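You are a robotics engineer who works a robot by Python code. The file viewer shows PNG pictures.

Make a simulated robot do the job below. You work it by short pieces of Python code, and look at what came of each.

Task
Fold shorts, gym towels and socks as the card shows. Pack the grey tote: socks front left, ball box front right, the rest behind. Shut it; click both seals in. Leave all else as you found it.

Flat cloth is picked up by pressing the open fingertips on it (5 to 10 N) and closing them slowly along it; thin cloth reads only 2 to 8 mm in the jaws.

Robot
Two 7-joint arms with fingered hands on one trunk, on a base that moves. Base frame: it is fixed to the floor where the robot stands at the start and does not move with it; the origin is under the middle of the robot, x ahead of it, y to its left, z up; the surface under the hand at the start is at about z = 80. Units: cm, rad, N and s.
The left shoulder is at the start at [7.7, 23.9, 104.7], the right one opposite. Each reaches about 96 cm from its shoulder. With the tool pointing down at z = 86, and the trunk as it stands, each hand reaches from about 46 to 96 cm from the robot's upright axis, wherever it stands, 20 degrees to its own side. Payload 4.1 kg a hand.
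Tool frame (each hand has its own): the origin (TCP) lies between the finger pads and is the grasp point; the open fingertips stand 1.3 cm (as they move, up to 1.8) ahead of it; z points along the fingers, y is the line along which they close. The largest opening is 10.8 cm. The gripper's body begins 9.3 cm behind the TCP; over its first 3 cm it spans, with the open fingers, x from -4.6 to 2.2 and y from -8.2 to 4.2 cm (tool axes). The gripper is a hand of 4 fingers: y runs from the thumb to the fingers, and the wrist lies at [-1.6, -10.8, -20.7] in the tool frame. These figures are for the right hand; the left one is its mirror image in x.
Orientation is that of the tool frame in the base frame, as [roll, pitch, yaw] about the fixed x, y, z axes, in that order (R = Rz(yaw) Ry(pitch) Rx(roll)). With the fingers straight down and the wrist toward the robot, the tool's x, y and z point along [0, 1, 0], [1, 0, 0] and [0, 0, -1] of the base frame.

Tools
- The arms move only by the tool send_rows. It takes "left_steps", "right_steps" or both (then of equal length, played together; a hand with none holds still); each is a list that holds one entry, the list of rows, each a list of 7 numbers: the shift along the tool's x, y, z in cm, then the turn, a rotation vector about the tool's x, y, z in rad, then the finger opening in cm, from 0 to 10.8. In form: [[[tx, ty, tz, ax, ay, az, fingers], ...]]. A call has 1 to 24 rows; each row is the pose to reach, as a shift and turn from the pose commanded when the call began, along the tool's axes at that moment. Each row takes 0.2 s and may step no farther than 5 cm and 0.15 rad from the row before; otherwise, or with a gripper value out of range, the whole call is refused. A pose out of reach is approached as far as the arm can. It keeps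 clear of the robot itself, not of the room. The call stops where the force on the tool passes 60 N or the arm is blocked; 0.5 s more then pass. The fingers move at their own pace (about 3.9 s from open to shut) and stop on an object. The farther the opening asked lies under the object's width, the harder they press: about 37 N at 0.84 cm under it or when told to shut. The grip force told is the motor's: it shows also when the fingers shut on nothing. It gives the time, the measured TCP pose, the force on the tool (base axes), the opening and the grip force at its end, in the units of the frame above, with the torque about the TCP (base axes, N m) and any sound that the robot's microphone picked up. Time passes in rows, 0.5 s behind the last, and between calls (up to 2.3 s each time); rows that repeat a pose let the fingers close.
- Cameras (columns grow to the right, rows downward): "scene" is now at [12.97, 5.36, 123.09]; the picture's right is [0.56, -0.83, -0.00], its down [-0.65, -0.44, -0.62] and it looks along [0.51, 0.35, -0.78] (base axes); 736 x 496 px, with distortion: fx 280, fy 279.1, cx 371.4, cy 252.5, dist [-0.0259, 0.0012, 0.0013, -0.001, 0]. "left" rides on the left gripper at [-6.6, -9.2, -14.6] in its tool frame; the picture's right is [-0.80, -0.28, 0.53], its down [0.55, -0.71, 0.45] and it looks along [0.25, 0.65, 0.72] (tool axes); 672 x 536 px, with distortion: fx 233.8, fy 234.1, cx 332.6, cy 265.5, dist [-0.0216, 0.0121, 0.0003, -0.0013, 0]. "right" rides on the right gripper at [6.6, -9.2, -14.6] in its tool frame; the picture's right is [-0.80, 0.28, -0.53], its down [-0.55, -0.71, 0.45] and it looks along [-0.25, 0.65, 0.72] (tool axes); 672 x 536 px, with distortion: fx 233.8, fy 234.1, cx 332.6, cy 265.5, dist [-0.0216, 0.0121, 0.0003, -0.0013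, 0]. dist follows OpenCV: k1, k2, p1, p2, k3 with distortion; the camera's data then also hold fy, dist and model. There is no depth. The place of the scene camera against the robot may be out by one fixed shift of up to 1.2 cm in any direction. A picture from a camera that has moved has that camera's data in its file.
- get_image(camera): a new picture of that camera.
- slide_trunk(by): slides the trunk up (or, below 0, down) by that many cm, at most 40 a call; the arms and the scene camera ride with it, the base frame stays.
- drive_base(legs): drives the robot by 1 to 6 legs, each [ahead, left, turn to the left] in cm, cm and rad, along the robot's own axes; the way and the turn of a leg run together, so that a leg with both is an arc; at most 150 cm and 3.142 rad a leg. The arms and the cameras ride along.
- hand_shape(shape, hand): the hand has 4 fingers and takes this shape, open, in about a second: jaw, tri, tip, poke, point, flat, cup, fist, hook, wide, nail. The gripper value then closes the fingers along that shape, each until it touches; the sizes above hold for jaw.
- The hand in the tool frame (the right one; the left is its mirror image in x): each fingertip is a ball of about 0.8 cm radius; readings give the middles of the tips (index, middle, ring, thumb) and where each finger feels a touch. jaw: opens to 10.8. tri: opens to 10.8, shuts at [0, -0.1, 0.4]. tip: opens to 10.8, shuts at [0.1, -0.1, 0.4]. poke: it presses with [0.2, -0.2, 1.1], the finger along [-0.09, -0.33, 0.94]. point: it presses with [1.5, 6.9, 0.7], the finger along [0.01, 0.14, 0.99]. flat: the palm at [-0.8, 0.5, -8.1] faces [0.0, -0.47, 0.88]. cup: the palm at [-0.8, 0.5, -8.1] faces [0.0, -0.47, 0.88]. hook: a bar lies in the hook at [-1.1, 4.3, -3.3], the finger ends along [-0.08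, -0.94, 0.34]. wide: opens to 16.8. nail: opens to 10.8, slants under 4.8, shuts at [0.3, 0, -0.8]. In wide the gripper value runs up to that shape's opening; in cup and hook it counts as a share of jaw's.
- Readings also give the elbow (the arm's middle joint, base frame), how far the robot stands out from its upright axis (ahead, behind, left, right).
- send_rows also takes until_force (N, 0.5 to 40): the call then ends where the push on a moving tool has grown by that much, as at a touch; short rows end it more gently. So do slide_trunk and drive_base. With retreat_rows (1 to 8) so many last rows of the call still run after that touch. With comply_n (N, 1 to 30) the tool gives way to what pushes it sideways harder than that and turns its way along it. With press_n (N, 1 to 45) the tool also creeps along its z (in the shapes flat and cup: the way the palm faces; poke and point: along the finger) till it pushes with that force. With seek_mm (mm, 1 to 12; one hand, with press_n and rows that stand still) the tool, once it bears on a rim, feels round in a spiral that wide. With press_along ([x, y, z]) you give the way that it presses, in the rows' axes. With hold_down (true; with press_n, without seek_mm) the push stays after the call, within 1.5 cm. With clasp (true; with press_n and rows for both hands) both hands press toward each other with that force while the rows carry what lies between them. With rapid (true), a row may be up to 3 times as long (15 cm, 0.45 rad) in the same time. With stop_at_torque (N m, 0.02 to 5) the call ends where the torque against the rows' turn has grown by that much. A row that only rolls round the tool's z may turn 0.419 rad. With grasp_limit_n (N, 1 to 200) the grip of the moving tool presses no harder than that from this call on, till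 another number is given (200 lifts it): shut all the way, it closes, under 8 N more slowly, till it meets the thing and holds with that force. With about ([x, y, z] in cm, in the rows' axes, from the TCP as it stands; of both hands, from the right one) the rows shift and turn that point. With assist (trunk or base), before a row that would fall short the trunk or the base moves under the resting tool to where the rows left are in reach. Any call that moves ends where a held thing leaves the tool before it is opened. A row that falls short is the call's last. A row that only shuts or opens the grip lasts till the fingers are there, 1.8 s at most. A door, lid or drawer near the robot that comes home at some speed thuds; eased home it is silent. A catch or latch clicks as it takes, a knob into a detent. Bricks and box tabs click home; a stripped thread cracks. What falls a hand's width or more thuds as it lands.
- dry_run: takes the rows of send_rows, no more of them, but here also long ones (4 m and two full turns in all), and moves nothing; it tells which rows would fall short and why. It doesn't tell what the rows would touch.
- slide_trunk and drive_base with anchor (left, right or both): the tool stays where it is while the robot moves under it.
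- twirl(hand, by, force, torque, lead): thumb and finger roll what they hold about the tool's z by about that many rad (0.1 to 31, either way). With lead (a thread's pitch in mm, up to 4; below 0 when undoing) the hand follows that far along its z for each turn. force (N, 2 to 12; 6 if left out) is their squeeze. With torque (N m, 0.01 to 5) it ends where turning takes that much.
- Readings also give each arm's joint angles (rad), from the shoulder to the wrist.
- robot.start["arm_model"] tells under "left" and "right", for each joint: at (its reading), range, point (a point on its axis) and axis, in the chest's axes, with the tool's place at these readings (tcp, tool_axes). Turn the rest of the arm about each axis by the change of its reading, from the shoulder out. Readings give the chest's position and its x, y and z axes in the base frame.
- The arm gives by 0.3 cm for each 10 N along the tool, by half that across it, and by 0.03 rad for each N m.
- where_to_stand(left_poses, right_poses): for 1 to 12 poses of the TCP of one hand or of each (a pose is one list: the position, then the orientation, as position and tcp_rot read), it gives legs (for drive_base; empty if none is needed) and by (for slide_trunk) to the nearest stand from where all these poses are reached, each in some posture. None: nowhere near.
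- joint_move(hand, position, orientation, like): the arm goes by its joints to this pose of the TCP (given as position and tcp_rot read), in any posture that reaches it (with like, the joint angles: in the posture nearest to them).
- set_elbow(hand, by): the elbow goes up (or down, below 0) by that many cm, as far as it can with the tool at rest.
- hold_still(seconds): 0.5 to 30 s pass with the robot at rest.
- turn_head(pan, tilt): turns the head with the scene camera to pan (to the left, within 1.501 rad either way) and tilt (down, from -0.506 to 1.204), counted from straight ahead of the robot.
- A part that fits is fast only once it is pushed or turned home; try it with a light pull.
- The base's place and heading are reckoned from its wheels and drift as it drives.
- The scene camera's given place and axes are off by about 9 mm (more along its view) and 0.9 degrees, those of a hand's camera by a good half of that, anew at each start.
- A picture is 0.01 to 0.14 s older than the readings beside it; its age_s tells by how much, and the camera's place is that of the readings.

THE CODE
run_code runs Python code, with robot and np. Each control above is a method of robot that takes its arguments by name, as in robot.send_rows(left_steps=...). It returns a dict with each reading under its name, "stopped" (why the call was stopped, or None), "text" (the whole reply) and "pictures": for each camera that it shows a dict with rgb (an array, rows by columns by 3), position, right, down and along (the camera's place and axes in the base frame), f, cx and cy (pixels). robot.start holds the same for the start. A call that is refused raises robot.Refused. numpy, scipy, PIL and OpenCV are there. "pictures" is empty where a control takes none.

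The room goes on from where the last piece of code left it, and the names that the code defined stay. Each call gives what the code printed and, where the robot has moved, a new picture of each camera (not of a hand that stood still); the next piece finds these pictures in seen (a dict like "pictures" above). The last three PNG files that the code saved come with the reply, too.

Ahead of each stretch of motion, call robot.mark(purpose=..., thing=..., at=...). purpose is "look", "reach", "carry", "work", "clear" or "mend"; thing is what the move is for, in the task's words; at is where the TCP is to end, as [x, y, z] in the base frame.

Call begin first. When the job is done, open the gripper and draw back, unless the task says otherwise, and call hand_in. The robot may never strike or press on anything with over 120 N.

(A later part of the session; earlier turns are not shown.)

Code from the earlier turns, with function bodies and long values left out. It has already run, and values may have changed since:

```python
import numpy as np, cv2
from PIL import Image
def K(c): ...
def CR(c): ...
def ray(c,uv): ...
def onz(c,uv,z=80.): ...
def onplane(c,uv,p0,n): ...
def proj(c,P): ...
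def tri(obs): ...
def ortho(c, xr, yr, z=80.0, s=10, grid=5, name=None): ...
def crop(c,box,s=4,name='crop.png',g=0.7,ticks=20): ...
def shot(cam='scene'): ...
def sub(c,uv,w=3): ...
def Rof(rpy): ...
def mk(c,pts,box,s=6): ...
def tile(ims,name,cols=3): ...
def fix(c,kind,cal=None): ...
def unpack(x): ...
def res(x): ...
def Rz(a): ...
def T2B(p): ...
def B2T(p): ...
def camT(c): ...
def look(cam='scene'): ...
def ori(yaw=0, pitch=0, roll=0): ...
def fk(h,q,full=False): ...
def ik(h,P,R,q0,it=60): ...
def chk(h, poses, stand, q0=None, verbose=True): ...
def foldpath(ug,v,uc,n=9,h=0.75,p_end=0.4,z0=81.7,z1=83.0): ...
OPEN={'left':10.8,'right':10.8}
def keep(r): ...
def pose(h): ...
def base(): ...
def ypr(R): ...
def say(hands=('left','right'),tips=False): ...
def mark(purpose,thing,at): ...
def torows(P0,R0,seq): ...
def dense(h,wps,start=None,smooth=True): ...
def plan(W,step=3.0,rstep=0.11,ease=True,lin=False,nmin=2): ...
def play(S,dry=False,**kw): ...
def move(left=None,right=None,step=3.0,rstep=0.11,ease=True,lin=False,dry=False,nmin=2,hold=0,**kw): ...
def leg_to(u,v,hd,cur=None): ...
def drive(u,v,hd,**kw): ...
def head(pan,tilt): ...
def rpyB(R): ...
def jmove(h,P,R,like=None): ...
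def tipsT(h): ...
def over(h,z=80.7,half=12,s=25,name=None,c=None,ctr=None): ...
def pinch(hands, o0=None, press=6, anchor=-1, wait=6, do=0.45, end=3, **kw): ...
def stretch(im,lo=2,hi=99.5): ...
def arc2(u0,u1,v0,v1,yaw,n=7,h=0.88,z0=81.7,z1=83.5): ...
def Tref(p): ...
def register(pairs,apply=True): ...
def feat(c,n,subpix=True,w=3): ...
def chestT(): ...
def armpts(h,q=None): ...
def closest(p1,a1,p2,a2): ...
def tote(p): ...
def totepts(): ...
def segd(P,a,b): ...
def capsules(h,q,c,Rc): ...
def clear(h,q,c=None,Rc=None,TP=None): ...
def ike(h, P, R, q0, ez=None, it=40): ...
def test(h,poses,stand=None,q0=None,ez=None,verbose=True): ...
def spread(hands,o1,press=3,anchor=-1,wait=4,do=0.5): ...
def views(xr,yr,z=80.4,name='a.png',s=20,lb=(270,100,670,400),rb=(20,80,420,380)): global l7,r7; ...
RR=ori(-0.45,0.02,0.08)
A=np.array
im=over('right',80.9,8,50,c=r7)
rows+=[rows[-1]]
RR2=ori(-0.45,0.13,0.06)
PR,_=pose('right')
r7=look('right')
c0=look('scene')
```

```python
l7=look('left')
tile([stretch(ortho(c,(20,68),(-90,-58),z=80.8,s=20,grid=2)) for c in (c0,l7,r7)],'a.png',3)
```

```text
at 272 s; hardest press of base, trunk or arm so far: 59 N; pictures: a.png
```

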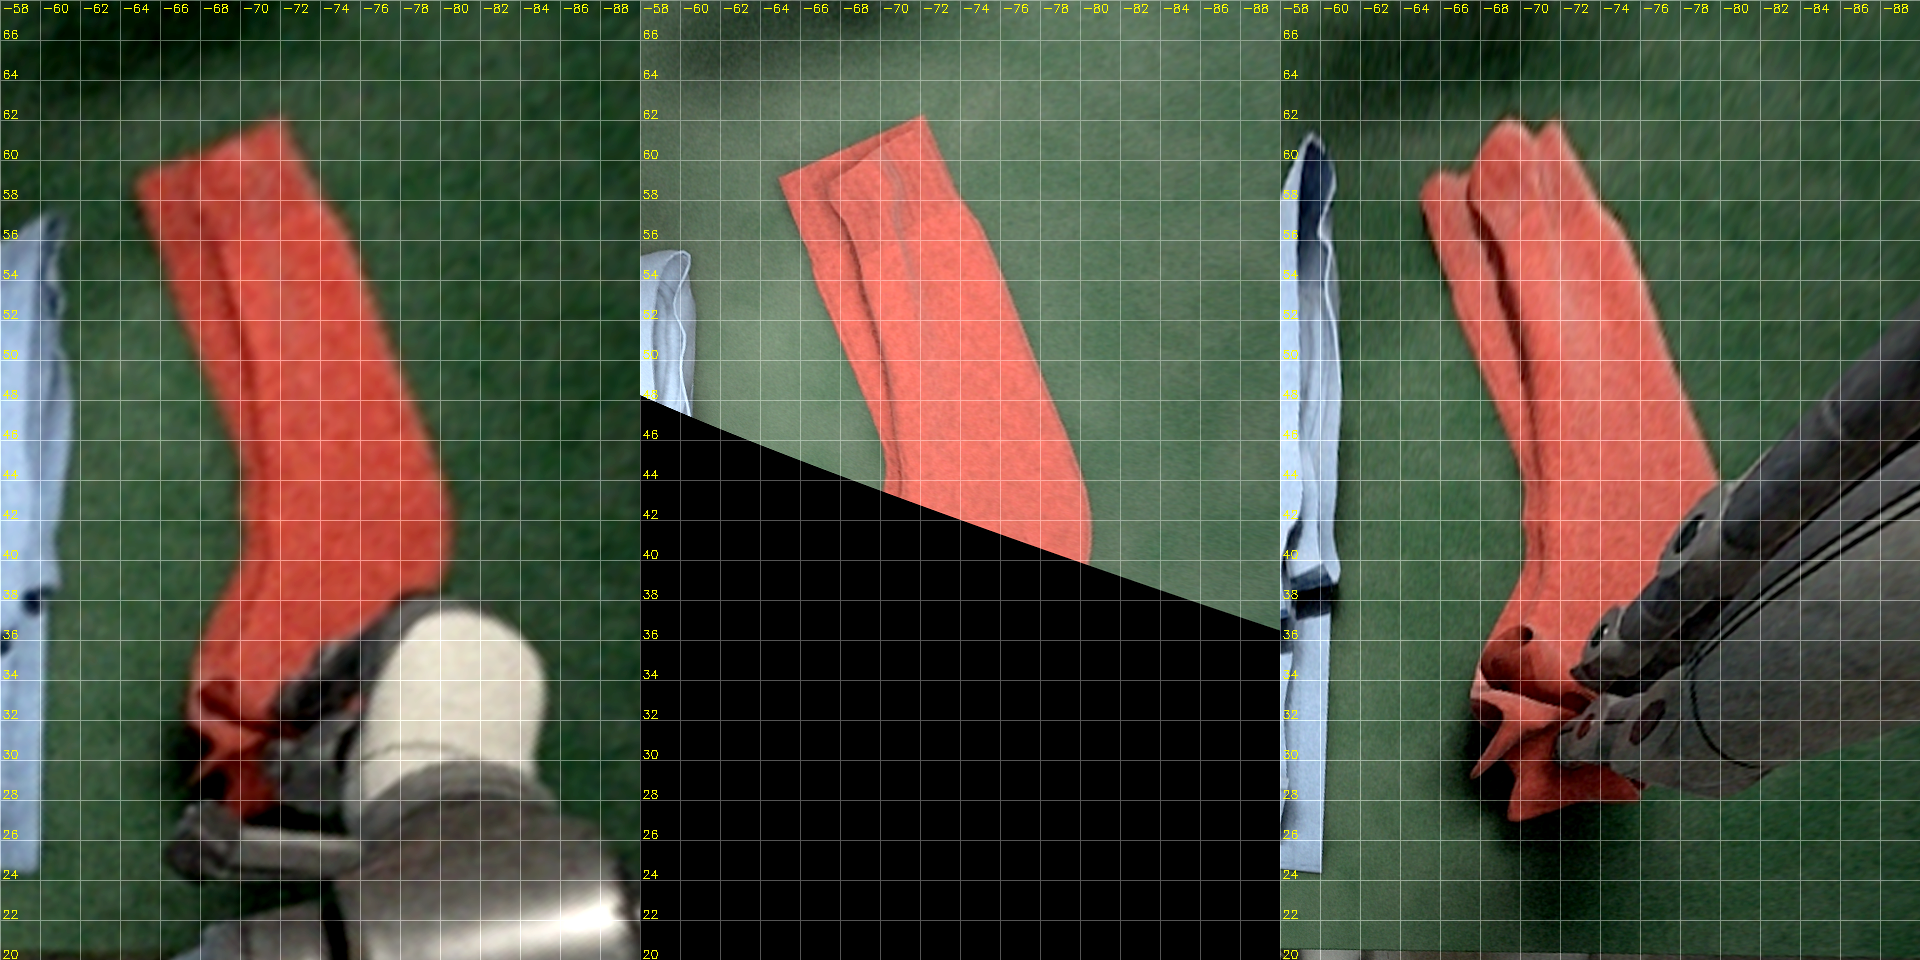

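```python
mark('work','socks',(43.2,-73.4,83.3))
PL,RLn=pose('left')
WR=[(A([32.3,-71.2,88.6]),ori(-0.38,0.05,0.05),0),(A([36.6,-72.5,89.4]),ori(-0.3,-0.05,0.04),0),(A([41.0,-73.2,87.3]),ori(-0.22,-0.12,0.03),0),(A([43.3,-73.4,83.6]),ori(-0.19,-0.15,0.03),0)]
tgt=A([70,-57,97.0])
WL=[(PL+(tgt-PL)*k/4,ori(-1.09+0.05*k,0.03,-0.04),4.8) for k in (1,2,3,4)]
test('right',[(w[0],w[1]) for w in WR]); test('left',[(w[0],w[1]) for w in WL[-1:]])
move(left=WL,right=WR,step=1.3)
say()
r7=look('right'); c0=look('scene'); l7=look('left')
tile([stretch(crop(r7,(200,180,430,440),s=3.5,name=None,g=0.7)),stretch(crop(c0,(290,170,430,305),s=7,name=None,g=0.7))],'a.png',2)
tile([stretch(ortho(c,(24,68),(-90,-58),z=81,s=20,grid=2)) for c in (c0,l7,r7)],'b.png',3)
```

```text
right [ 32.3 -71.2  88.6] err 0.0 margin 0.38 j3 elbow [-12. -74.  99.] clear elbow 10.0 fore 11.9
right [ 36.6 -72.5  89.4] err 0.0 margin 0.51 j3 elbow [ -6. -77. 101.] clear elbow 12.7 fore 14.6
right [ 41.  -73.2  87.3] err 0.0 margin 0.69 j5 elbow [ -1. -77. 103.] clear palm 10.9 fore 16.2
right [ 43.3 -73.4  83.6] err 0.0 margin 0.78 j5 elbow [  1. -76. 103.] clear palm 7.2 fore 16.1
left [ 70. -57.  97.] err 0.0 margin 0.70 j3 elbow [ 58. -13. 118.] clear palm 17.2 fore 26.4
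t 276.5 stopped None base [ -0.56 -28.81  -0.76 129.92]
  left [ 69.97 -57.01  96.98] ypr [-0.89  0.03 -0.04] open 4.71 grip 0.1 F [-1.1  0.2  0. ] q [ 0.77  1.02 -0.95  1.83  0.7  -1.01  0.94] elb [ 58. -13. 118.]
  right [ 43.34 -73.35  83.62] ypr [-0.19 -0.14  0.03] open 0.0 grip 36.5 F [-0.9 -0.2  0.9] q [ 0.66  0.39 -0.92  1.65  0.53 -1.23  0.54] elb [  1. -76. 103.]
  >> left joints allow a turn about the tool's z of: [3.316, -2.269]
  >> right joints allow a turn about the tool's z of: [1.745, -1.745]
  >> hardest press of base, trunk or arm so far: 59 N
  >> stops so far: 2
at 277 s; hardest press of base, trunk or arm so far: 59 N; pictures: scene, right, left, a.png, b.png
```

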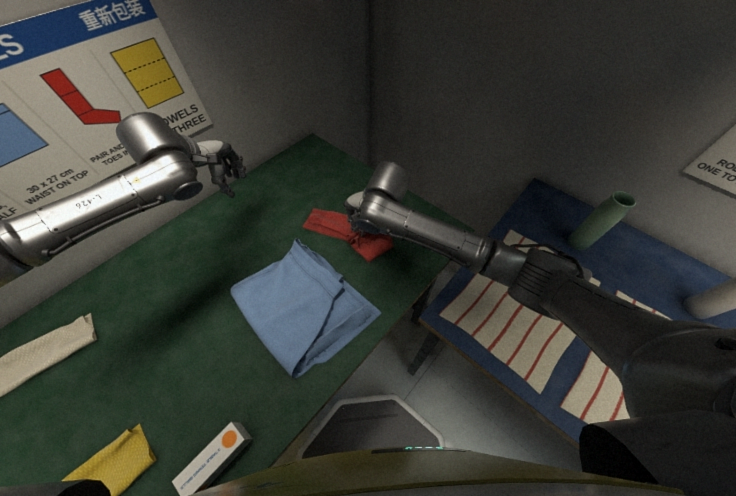

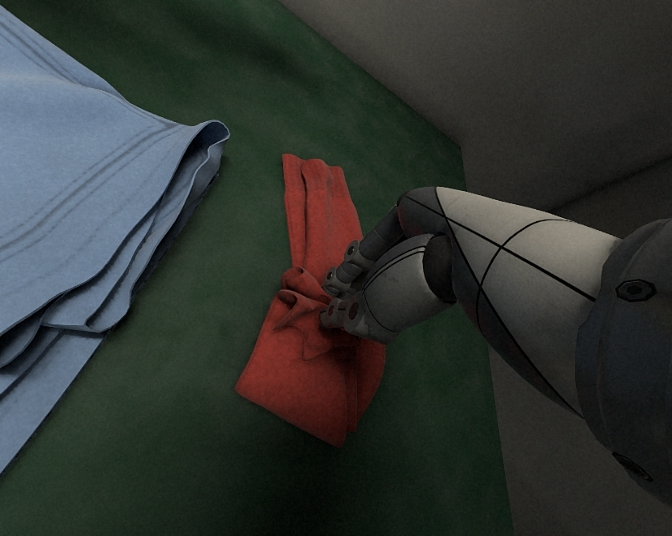

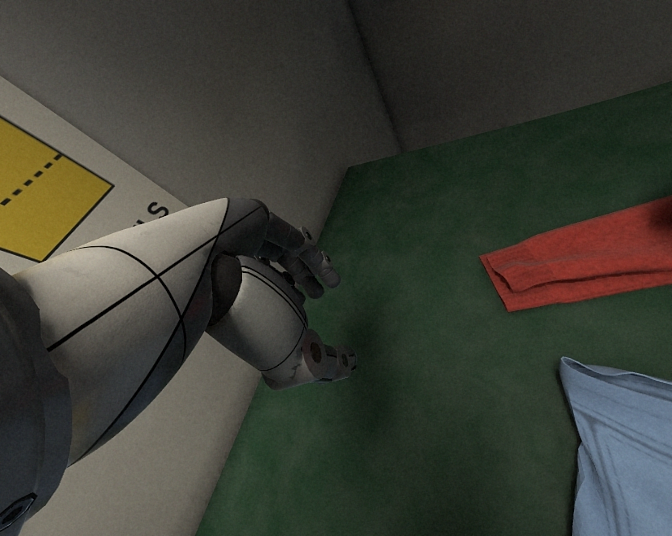

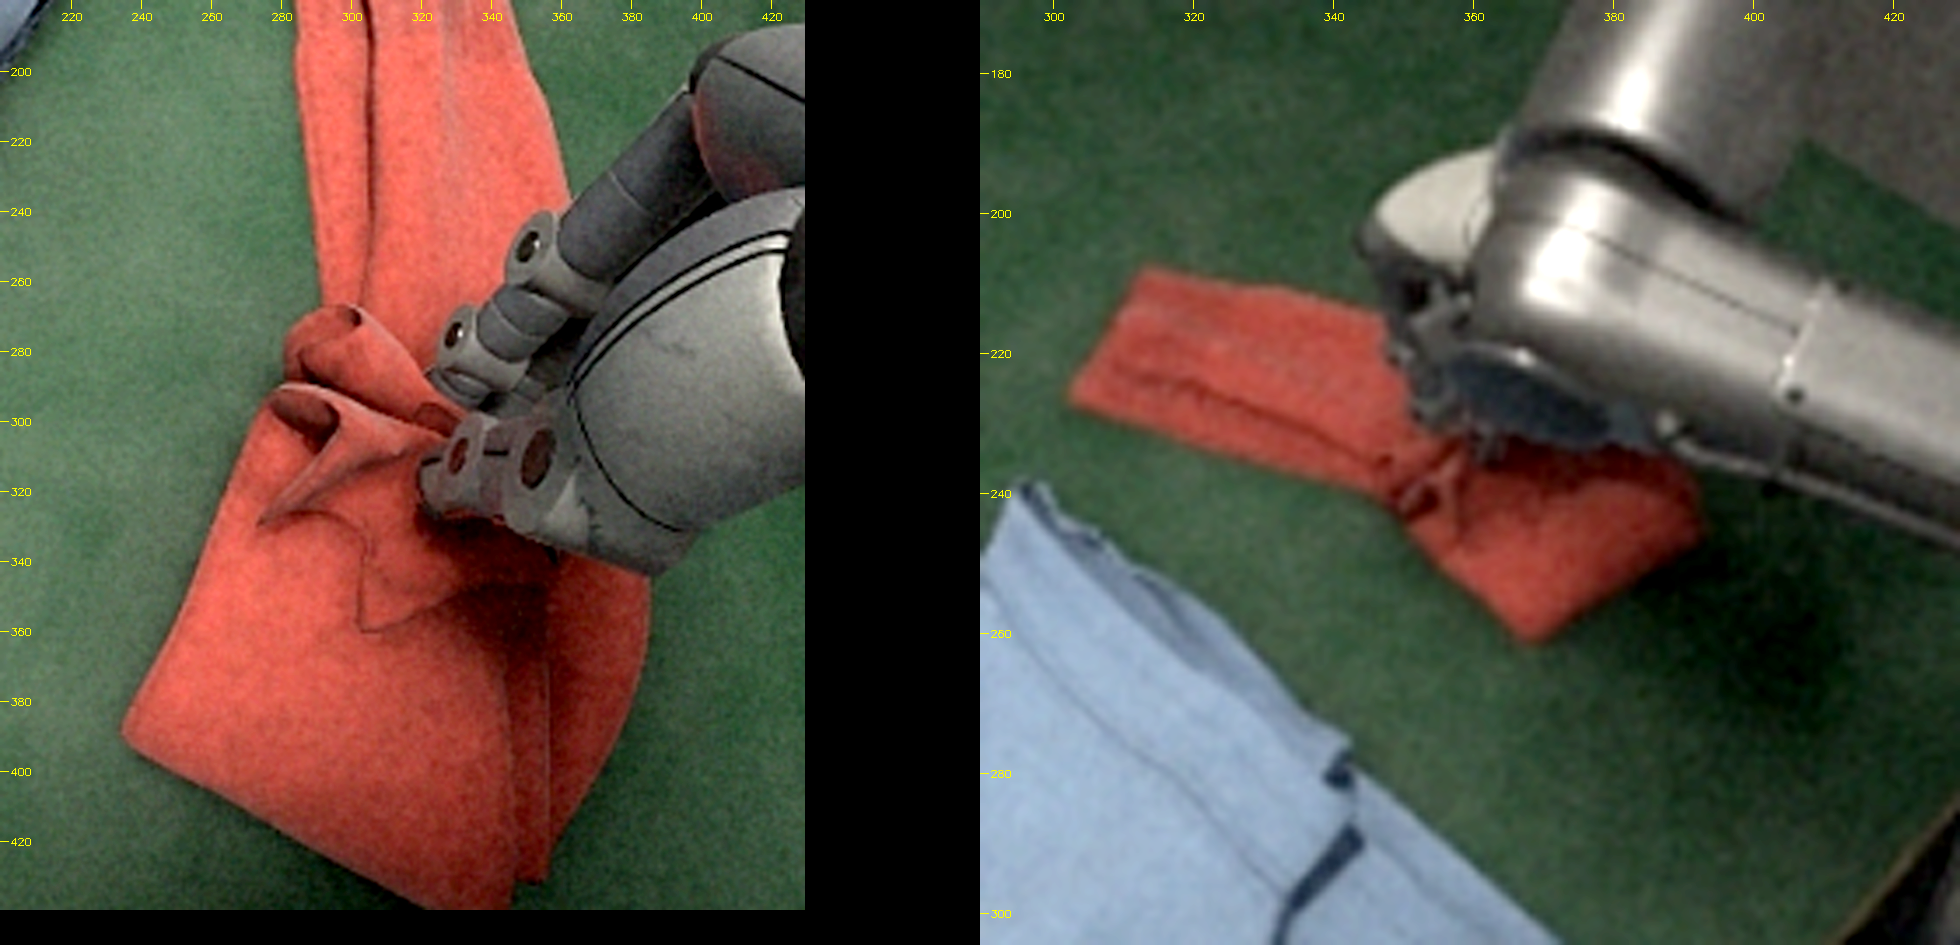

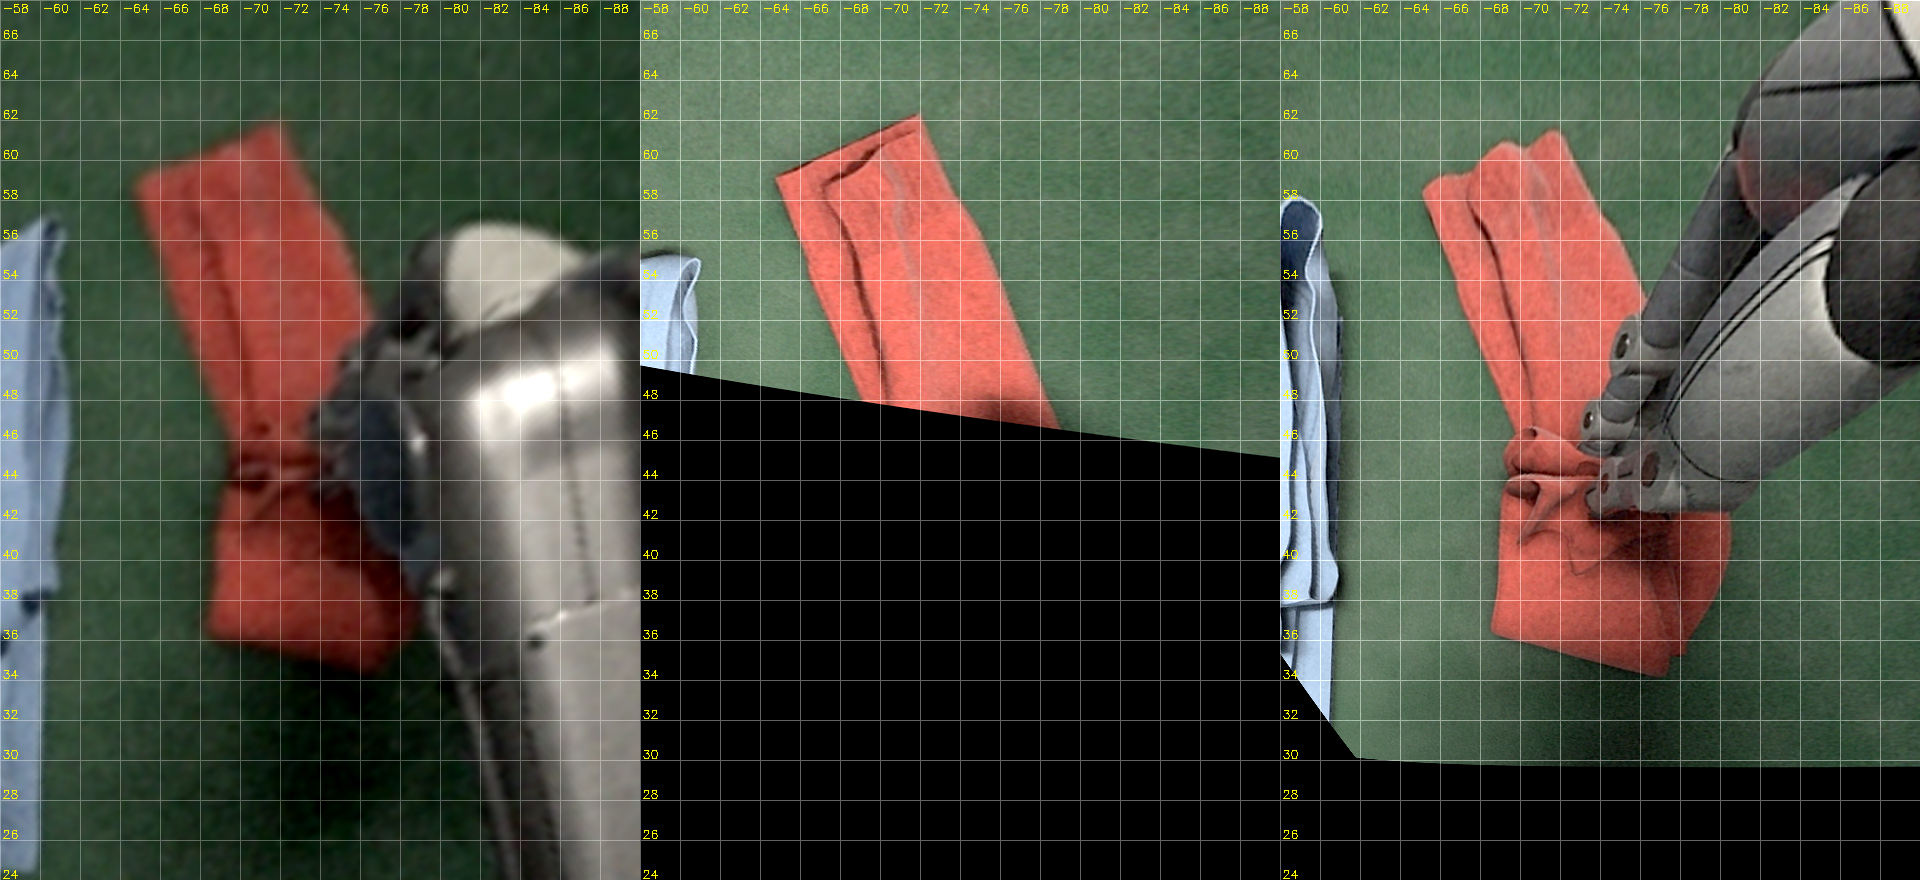

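```python
Ra=ori(-0.15,0.12,0.05)
move(right=[(A([43.7,-74.1,83.0]),ori(-0.17,0.05,0.04),0)],step=1.0,rstep=0.06)
# open with the thumb staying where it is
move(right=[(A([44.3,-74.2,83.0]),Ra,1.6),(A([45.3,-74.3,83.1]),Ra,3.6)],step=0.4,hold=2)
move(right=[(A([48.0,-74.0,82.9]),Ra,3.6),(A([50.8,-73.6,82.9]),Ra,3.6),(A([51.3,-73.6,86.5]),Ra,4.0),(A([46,-74,89]),ori(-0.2,0.05,0.06),4.6)],step=1.3)
say(['right'])
r7=look('right'); c0=look('scene'); l7=look('left')
tile([stretch(crop(r7,(200,180,430,440),s=3.5,name=None,g=0.7)),stretch(crop(c0,(290,170,430,305),s=7,name=None,g=0.7))],'a.png',2)
tile([stretch(ortho(c,(24,68),(-90,-58),z=81,s=20,grid=2)) for c in (c0,l7,r7)],'b.png',3)
```

```text
t 283.6 stopped None base [ -0.56 -28.82  -0.76 129.91]
  right [ 45.94 -73.98  88.98] ypr [-0.2   0.05  0.07] open 4.42 grip 0.1 F [ 0.9 -0.1  0. ] q [ 0.64  0.41 -0.86  1.74  0.47 -1.14  0.57] elb [ -0. -76. 103.]
  >> right joints allow a turn about the tool's z of: [1.745, -2.618]
  >> hardest press of base, trunk or arm so far: 59 N
  >> stops so far: 2
at 284 s; hardest press of base, trunk or arm so far: 59 N; pictures: scene, right, a.png, b.png
```

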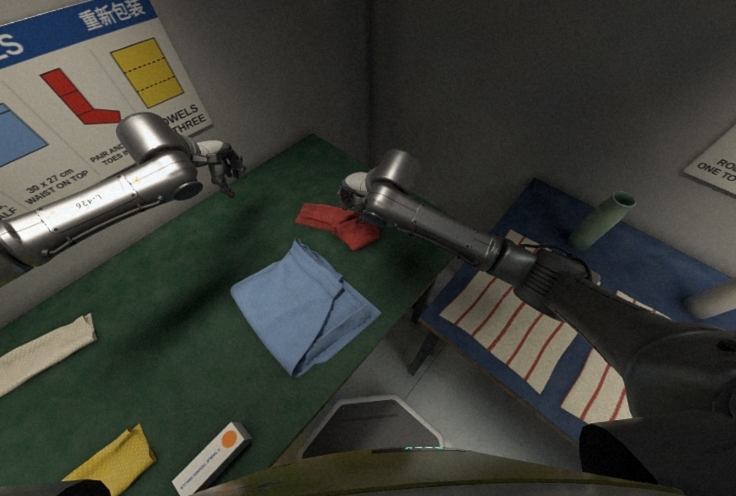

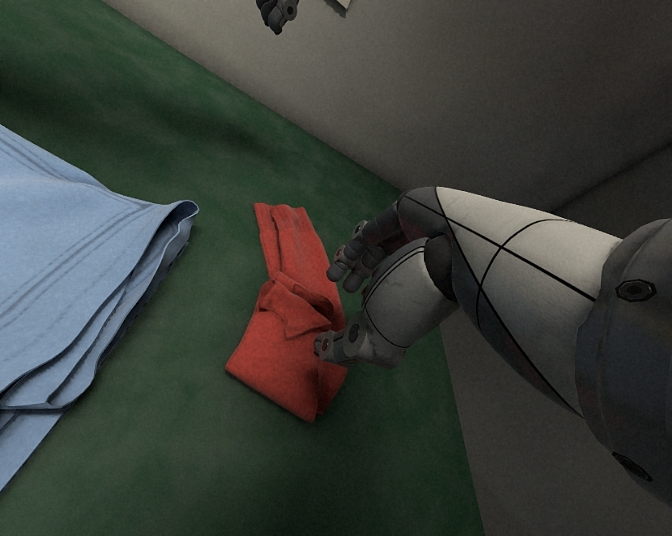

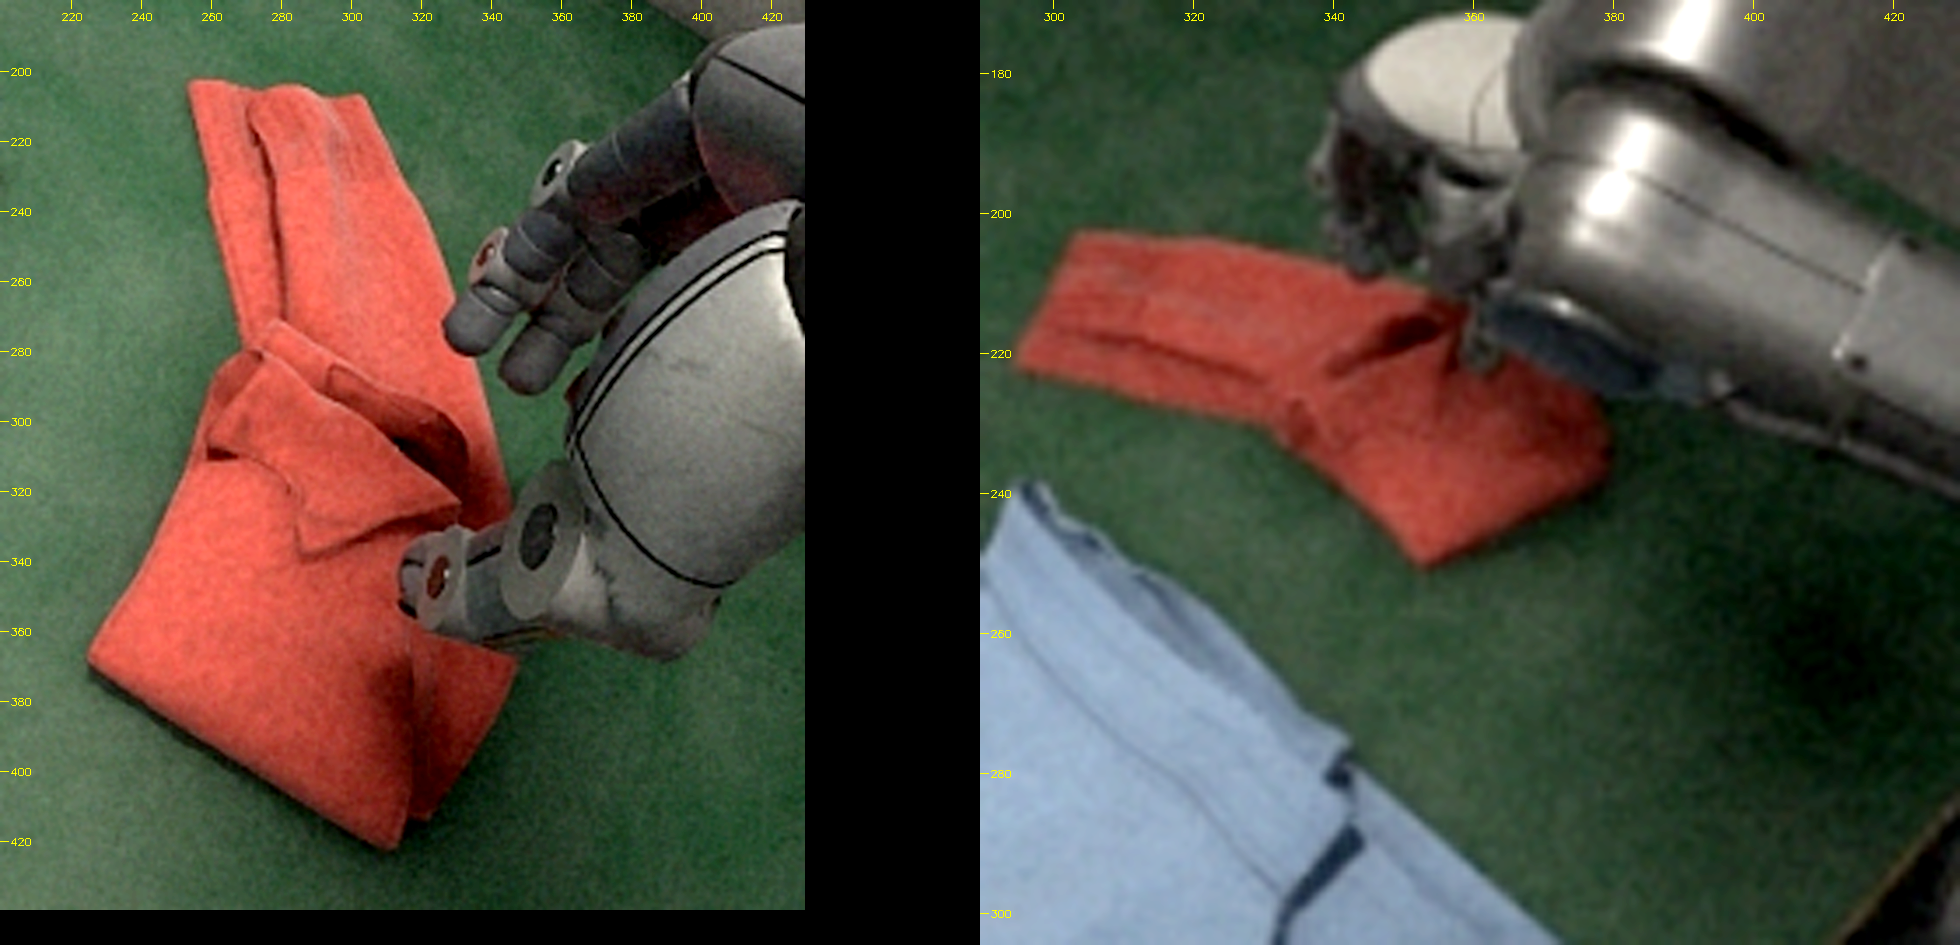

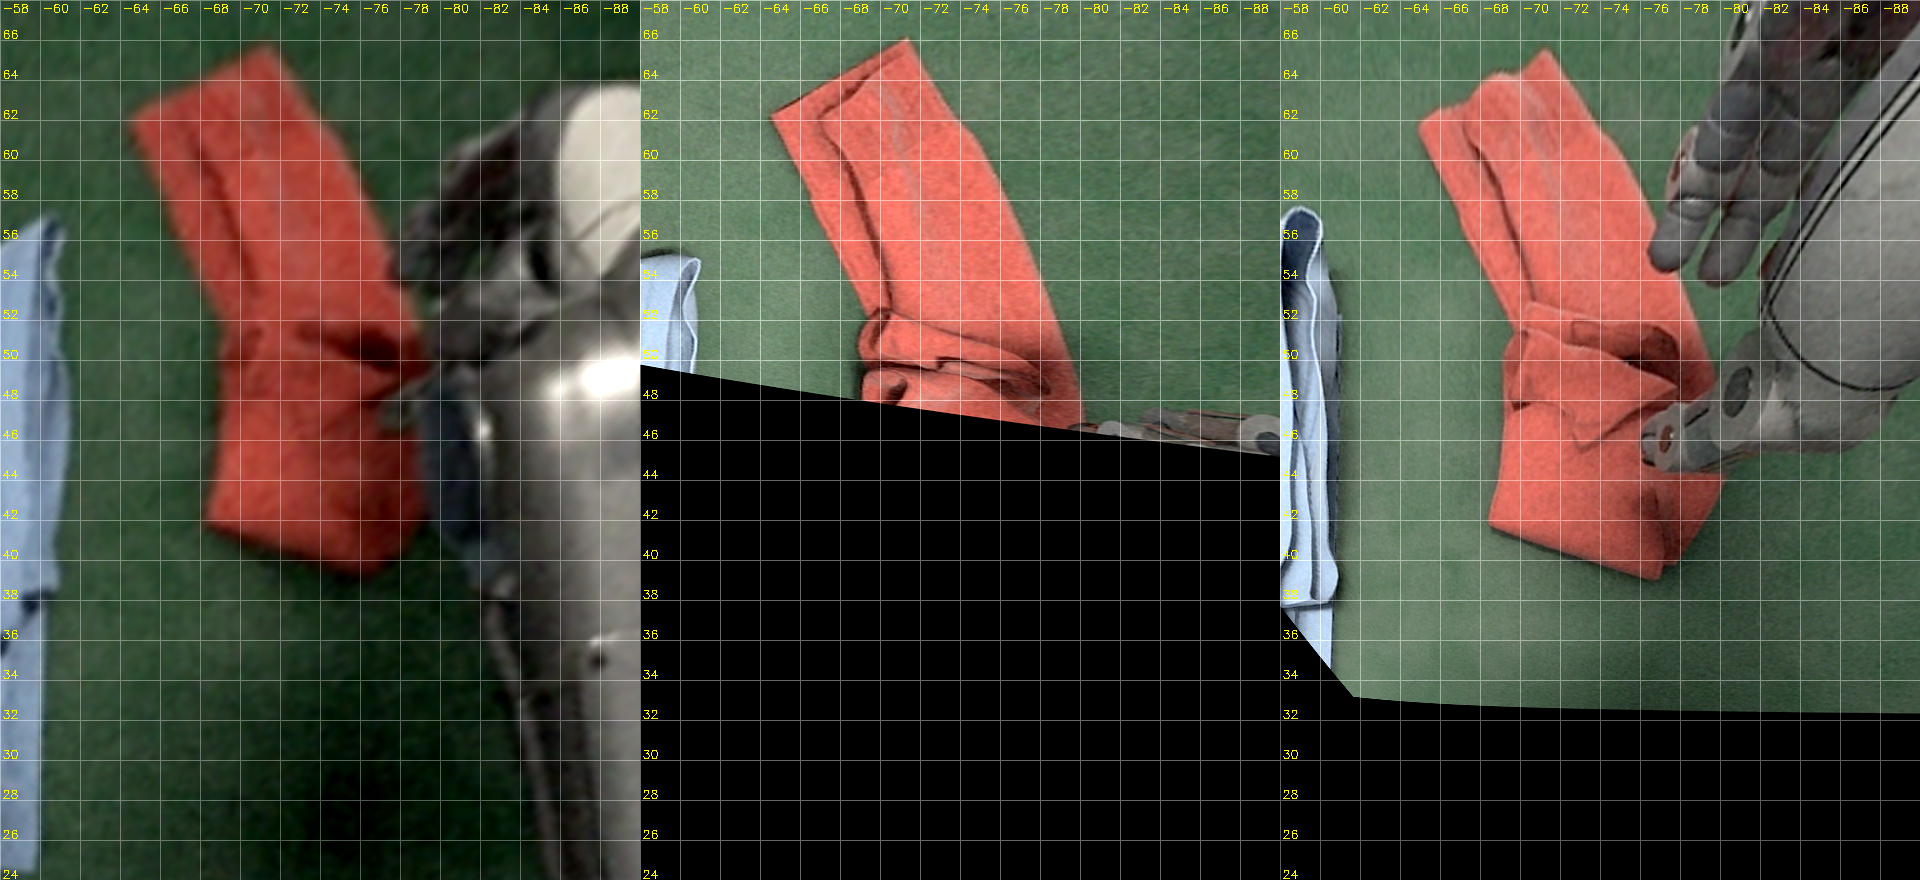

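```python
def tcp_for_thumb(Pt,R,o,h='right'):
    sx=-0.3 if h=='right' else 0.3
    return A(Pt,float)-R@A([sx,-(max(o,0.3)+1.6)/2,0.3])
Pt=A([39.3,-72.4,80.95])
R0=ori(-0.29,0.13,0.06)
P0=tcp_for_thumb(Pt,R0,4.0); print(P0)
mark('reach','socks',P0)
move(right=[(P0+[0.3,0,4],R0,4.0),(P0+[0,0,0.5],R0,4.0)],step=1.8)
say(['right'],tips=True)
r7=look('right')
tile([stretch(crop(r7,(230,200,415,420),s=4,name=None,g=0.7)),stretch(over('right',80.9,9,50,c=r7))],'a.png',2)
```

```text
[ 42.   -72.91  81.63]
t 285.4 stopped None base [ -0.56 -28.81  -0.76 129.91]
  right [ 42.   -72.93  82.13] ypr [-0.29  0.13  0.06] open 4.08 grip 0.1 F [0.6 0.9 2.9] q [ 0.43  0.4  -0.88  1.74  0.19 -0.99  0.65] elb [ -6. -72.  98.]
    tips [[0.92, 2.69, 0.36], [-1.0, 2.82, 0.36], [-2.73, 2.94, -0.1], [-0.2, -2.82, 0.33]]
  >> right joints allow a turn about the tool's z of: [1.222, -3.84]
  >> hardest press of base, trunk or arm so far: 59 N
  >> stops so far: 2
at 285 s; hardest press of base, trunk or arm so far: 59 N; pictures: scene, right, a.png
```

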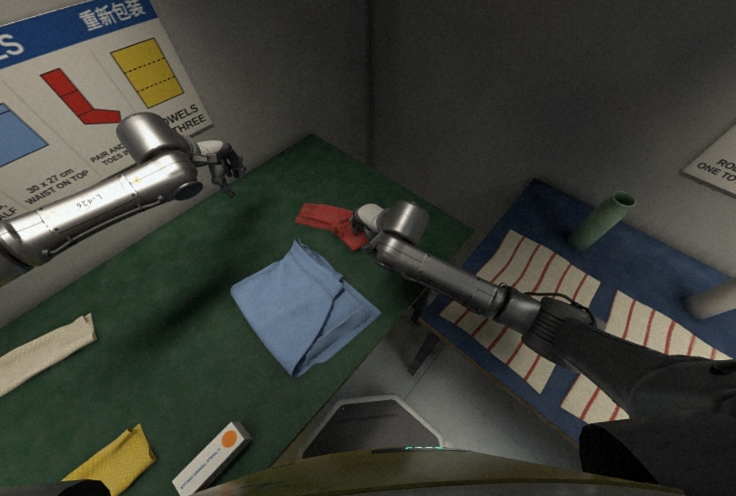

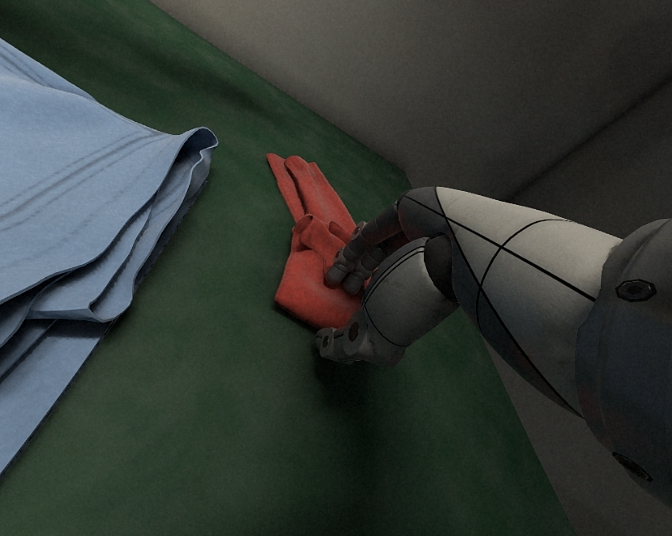

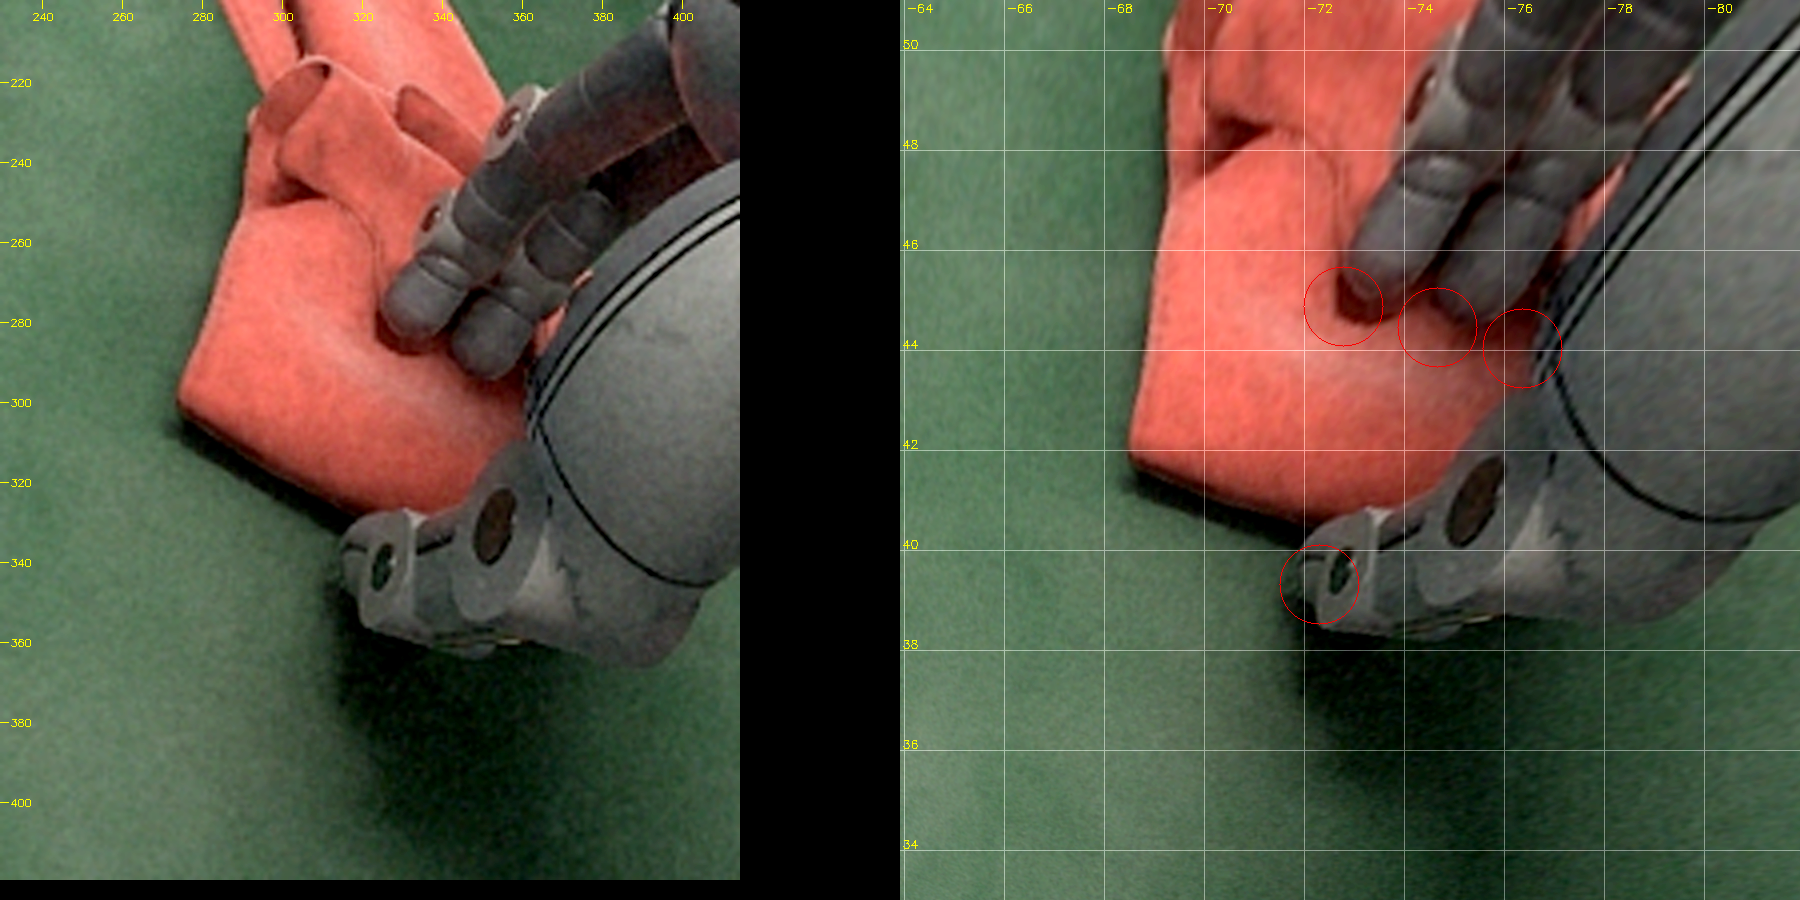

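```python
from scipy.spatial.transform import Rotation as Rot
def rows_from(h,seq):
    # seq of (P,R,o) in T, relative to the first entry which is the commanded pose now
    P0,R0=seq[0][0],seq[0][1]; rows=[]
    for P,R,o in seq[1:]:
        d=R0.T@(A(P)-P0); rv=Rot.from_matrix(R0.T@R).as_rotvec()
        rows.append([float(x) for x in d]+[float(x) for x in rv]+[float(o)])
    return rows
def tiltpinch(h,yaw,o0,p0,p1,roll,press=7,wait=5,do=0.35,end=3):
    seq=[]; os_=[o0]*(wait+1); x=o0
    while x>0:
        x=x-do if x-do>1.2 else 0.0; os_.append(x)
    os_+=[0.0]*end
    for o in os_:
        f=(o0-max(o,0.8))/(o0-0.8); R=ori(yaw,p0+(p1-p0)*f,roll)
        seq.append((tcp_for_thumb([0,0,0],R,max(o,0.8),h),R,o))
    return rows_from(h,seq)
rows=tiltpinch('right',-0.29,4.0,0.13,0.38,0.06)
print(len(rows),np.round(rows[-1],2))
mark('work','socks',(40.6,-72.6,82))
keep(robot.send_rows(right_steps=[rows],press_n=7)); OPEN['right']=0.0
say(['right'],tips=True)
PR,_=pose('right')
move(right=[(PR+[1.0,-0.2,4.0],ori(-0.27,0.3,0.05),0)],step=1.2)
say(['right'])
r7=look('right'); c0=look('scene'); l7=look('left')
tile([stretch(crop(r7,(200,140,430,400),s=3.5,name=None,g=0.7)),stretch(crop(c0,(290,170,430,305),s=7,name=None,g=0.7))],'a.png',2)
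tile([stretch(ortho(c,(24,68),(-90,-58),z=80.8,s=20,grid=2)) for c in (c0,l7,r7)],'b.png',3)
```

```text
16 [ 0.02 -1.72 -0.29 -0.25  0.   -0.01  0.  ]
t 289.2 stopped None base [ -0.56 -28.81  -0.76 129.92]
  right [ 40.59 -72.45  81.4 ] ypr [-0.28  0.39  0.05] open 0.99 grip 37.6 F [ 1.2 -0.1 10.6] q [ 0.23  0.38 -0.82  1.74 -0.09 -0.67  0.66] elb [-11. -67.  95.]
    tips [[0.8, 1.46, 0.43], [-1.02, 1.46, 0.48], [-2.75, 1.02, -0.08], [0.23, 0.07, -0.14]]
  >> left_mean force: [-1.59, -0.1, -0.76]
  >> right_mean force: [1.6, 0.29, 8.78]
  >> right joints allow a turn about the tool's z of: [0.698, -5.76]
  >> hardest press of base, trunk or arm so far: 59 N
  >> stops so far: 2
t 291.0 stopped None base [ -0.56 -28.81  -0.76 129.91]
  right [ 41.6  -72.65  85.01] ypr [-0.28  0.3   0.06] open 0.65 grip 36.8 F [1.  0.8 0.7] q [ 0.34  0.41 -0.84  1.83  0.06 -0.87  0.65] elb [ -9. -71.  97.]
  >> right joints allow a turn about the tool's z of: [1.047, -1.047]
  >> hardest press of base, trunk or arm so far: 59 N
  >> stops so far: 2
at 291 s; hardest press of base, trunk or arm so far: 59 N; pictures: scene, right, a.png, b.png
```

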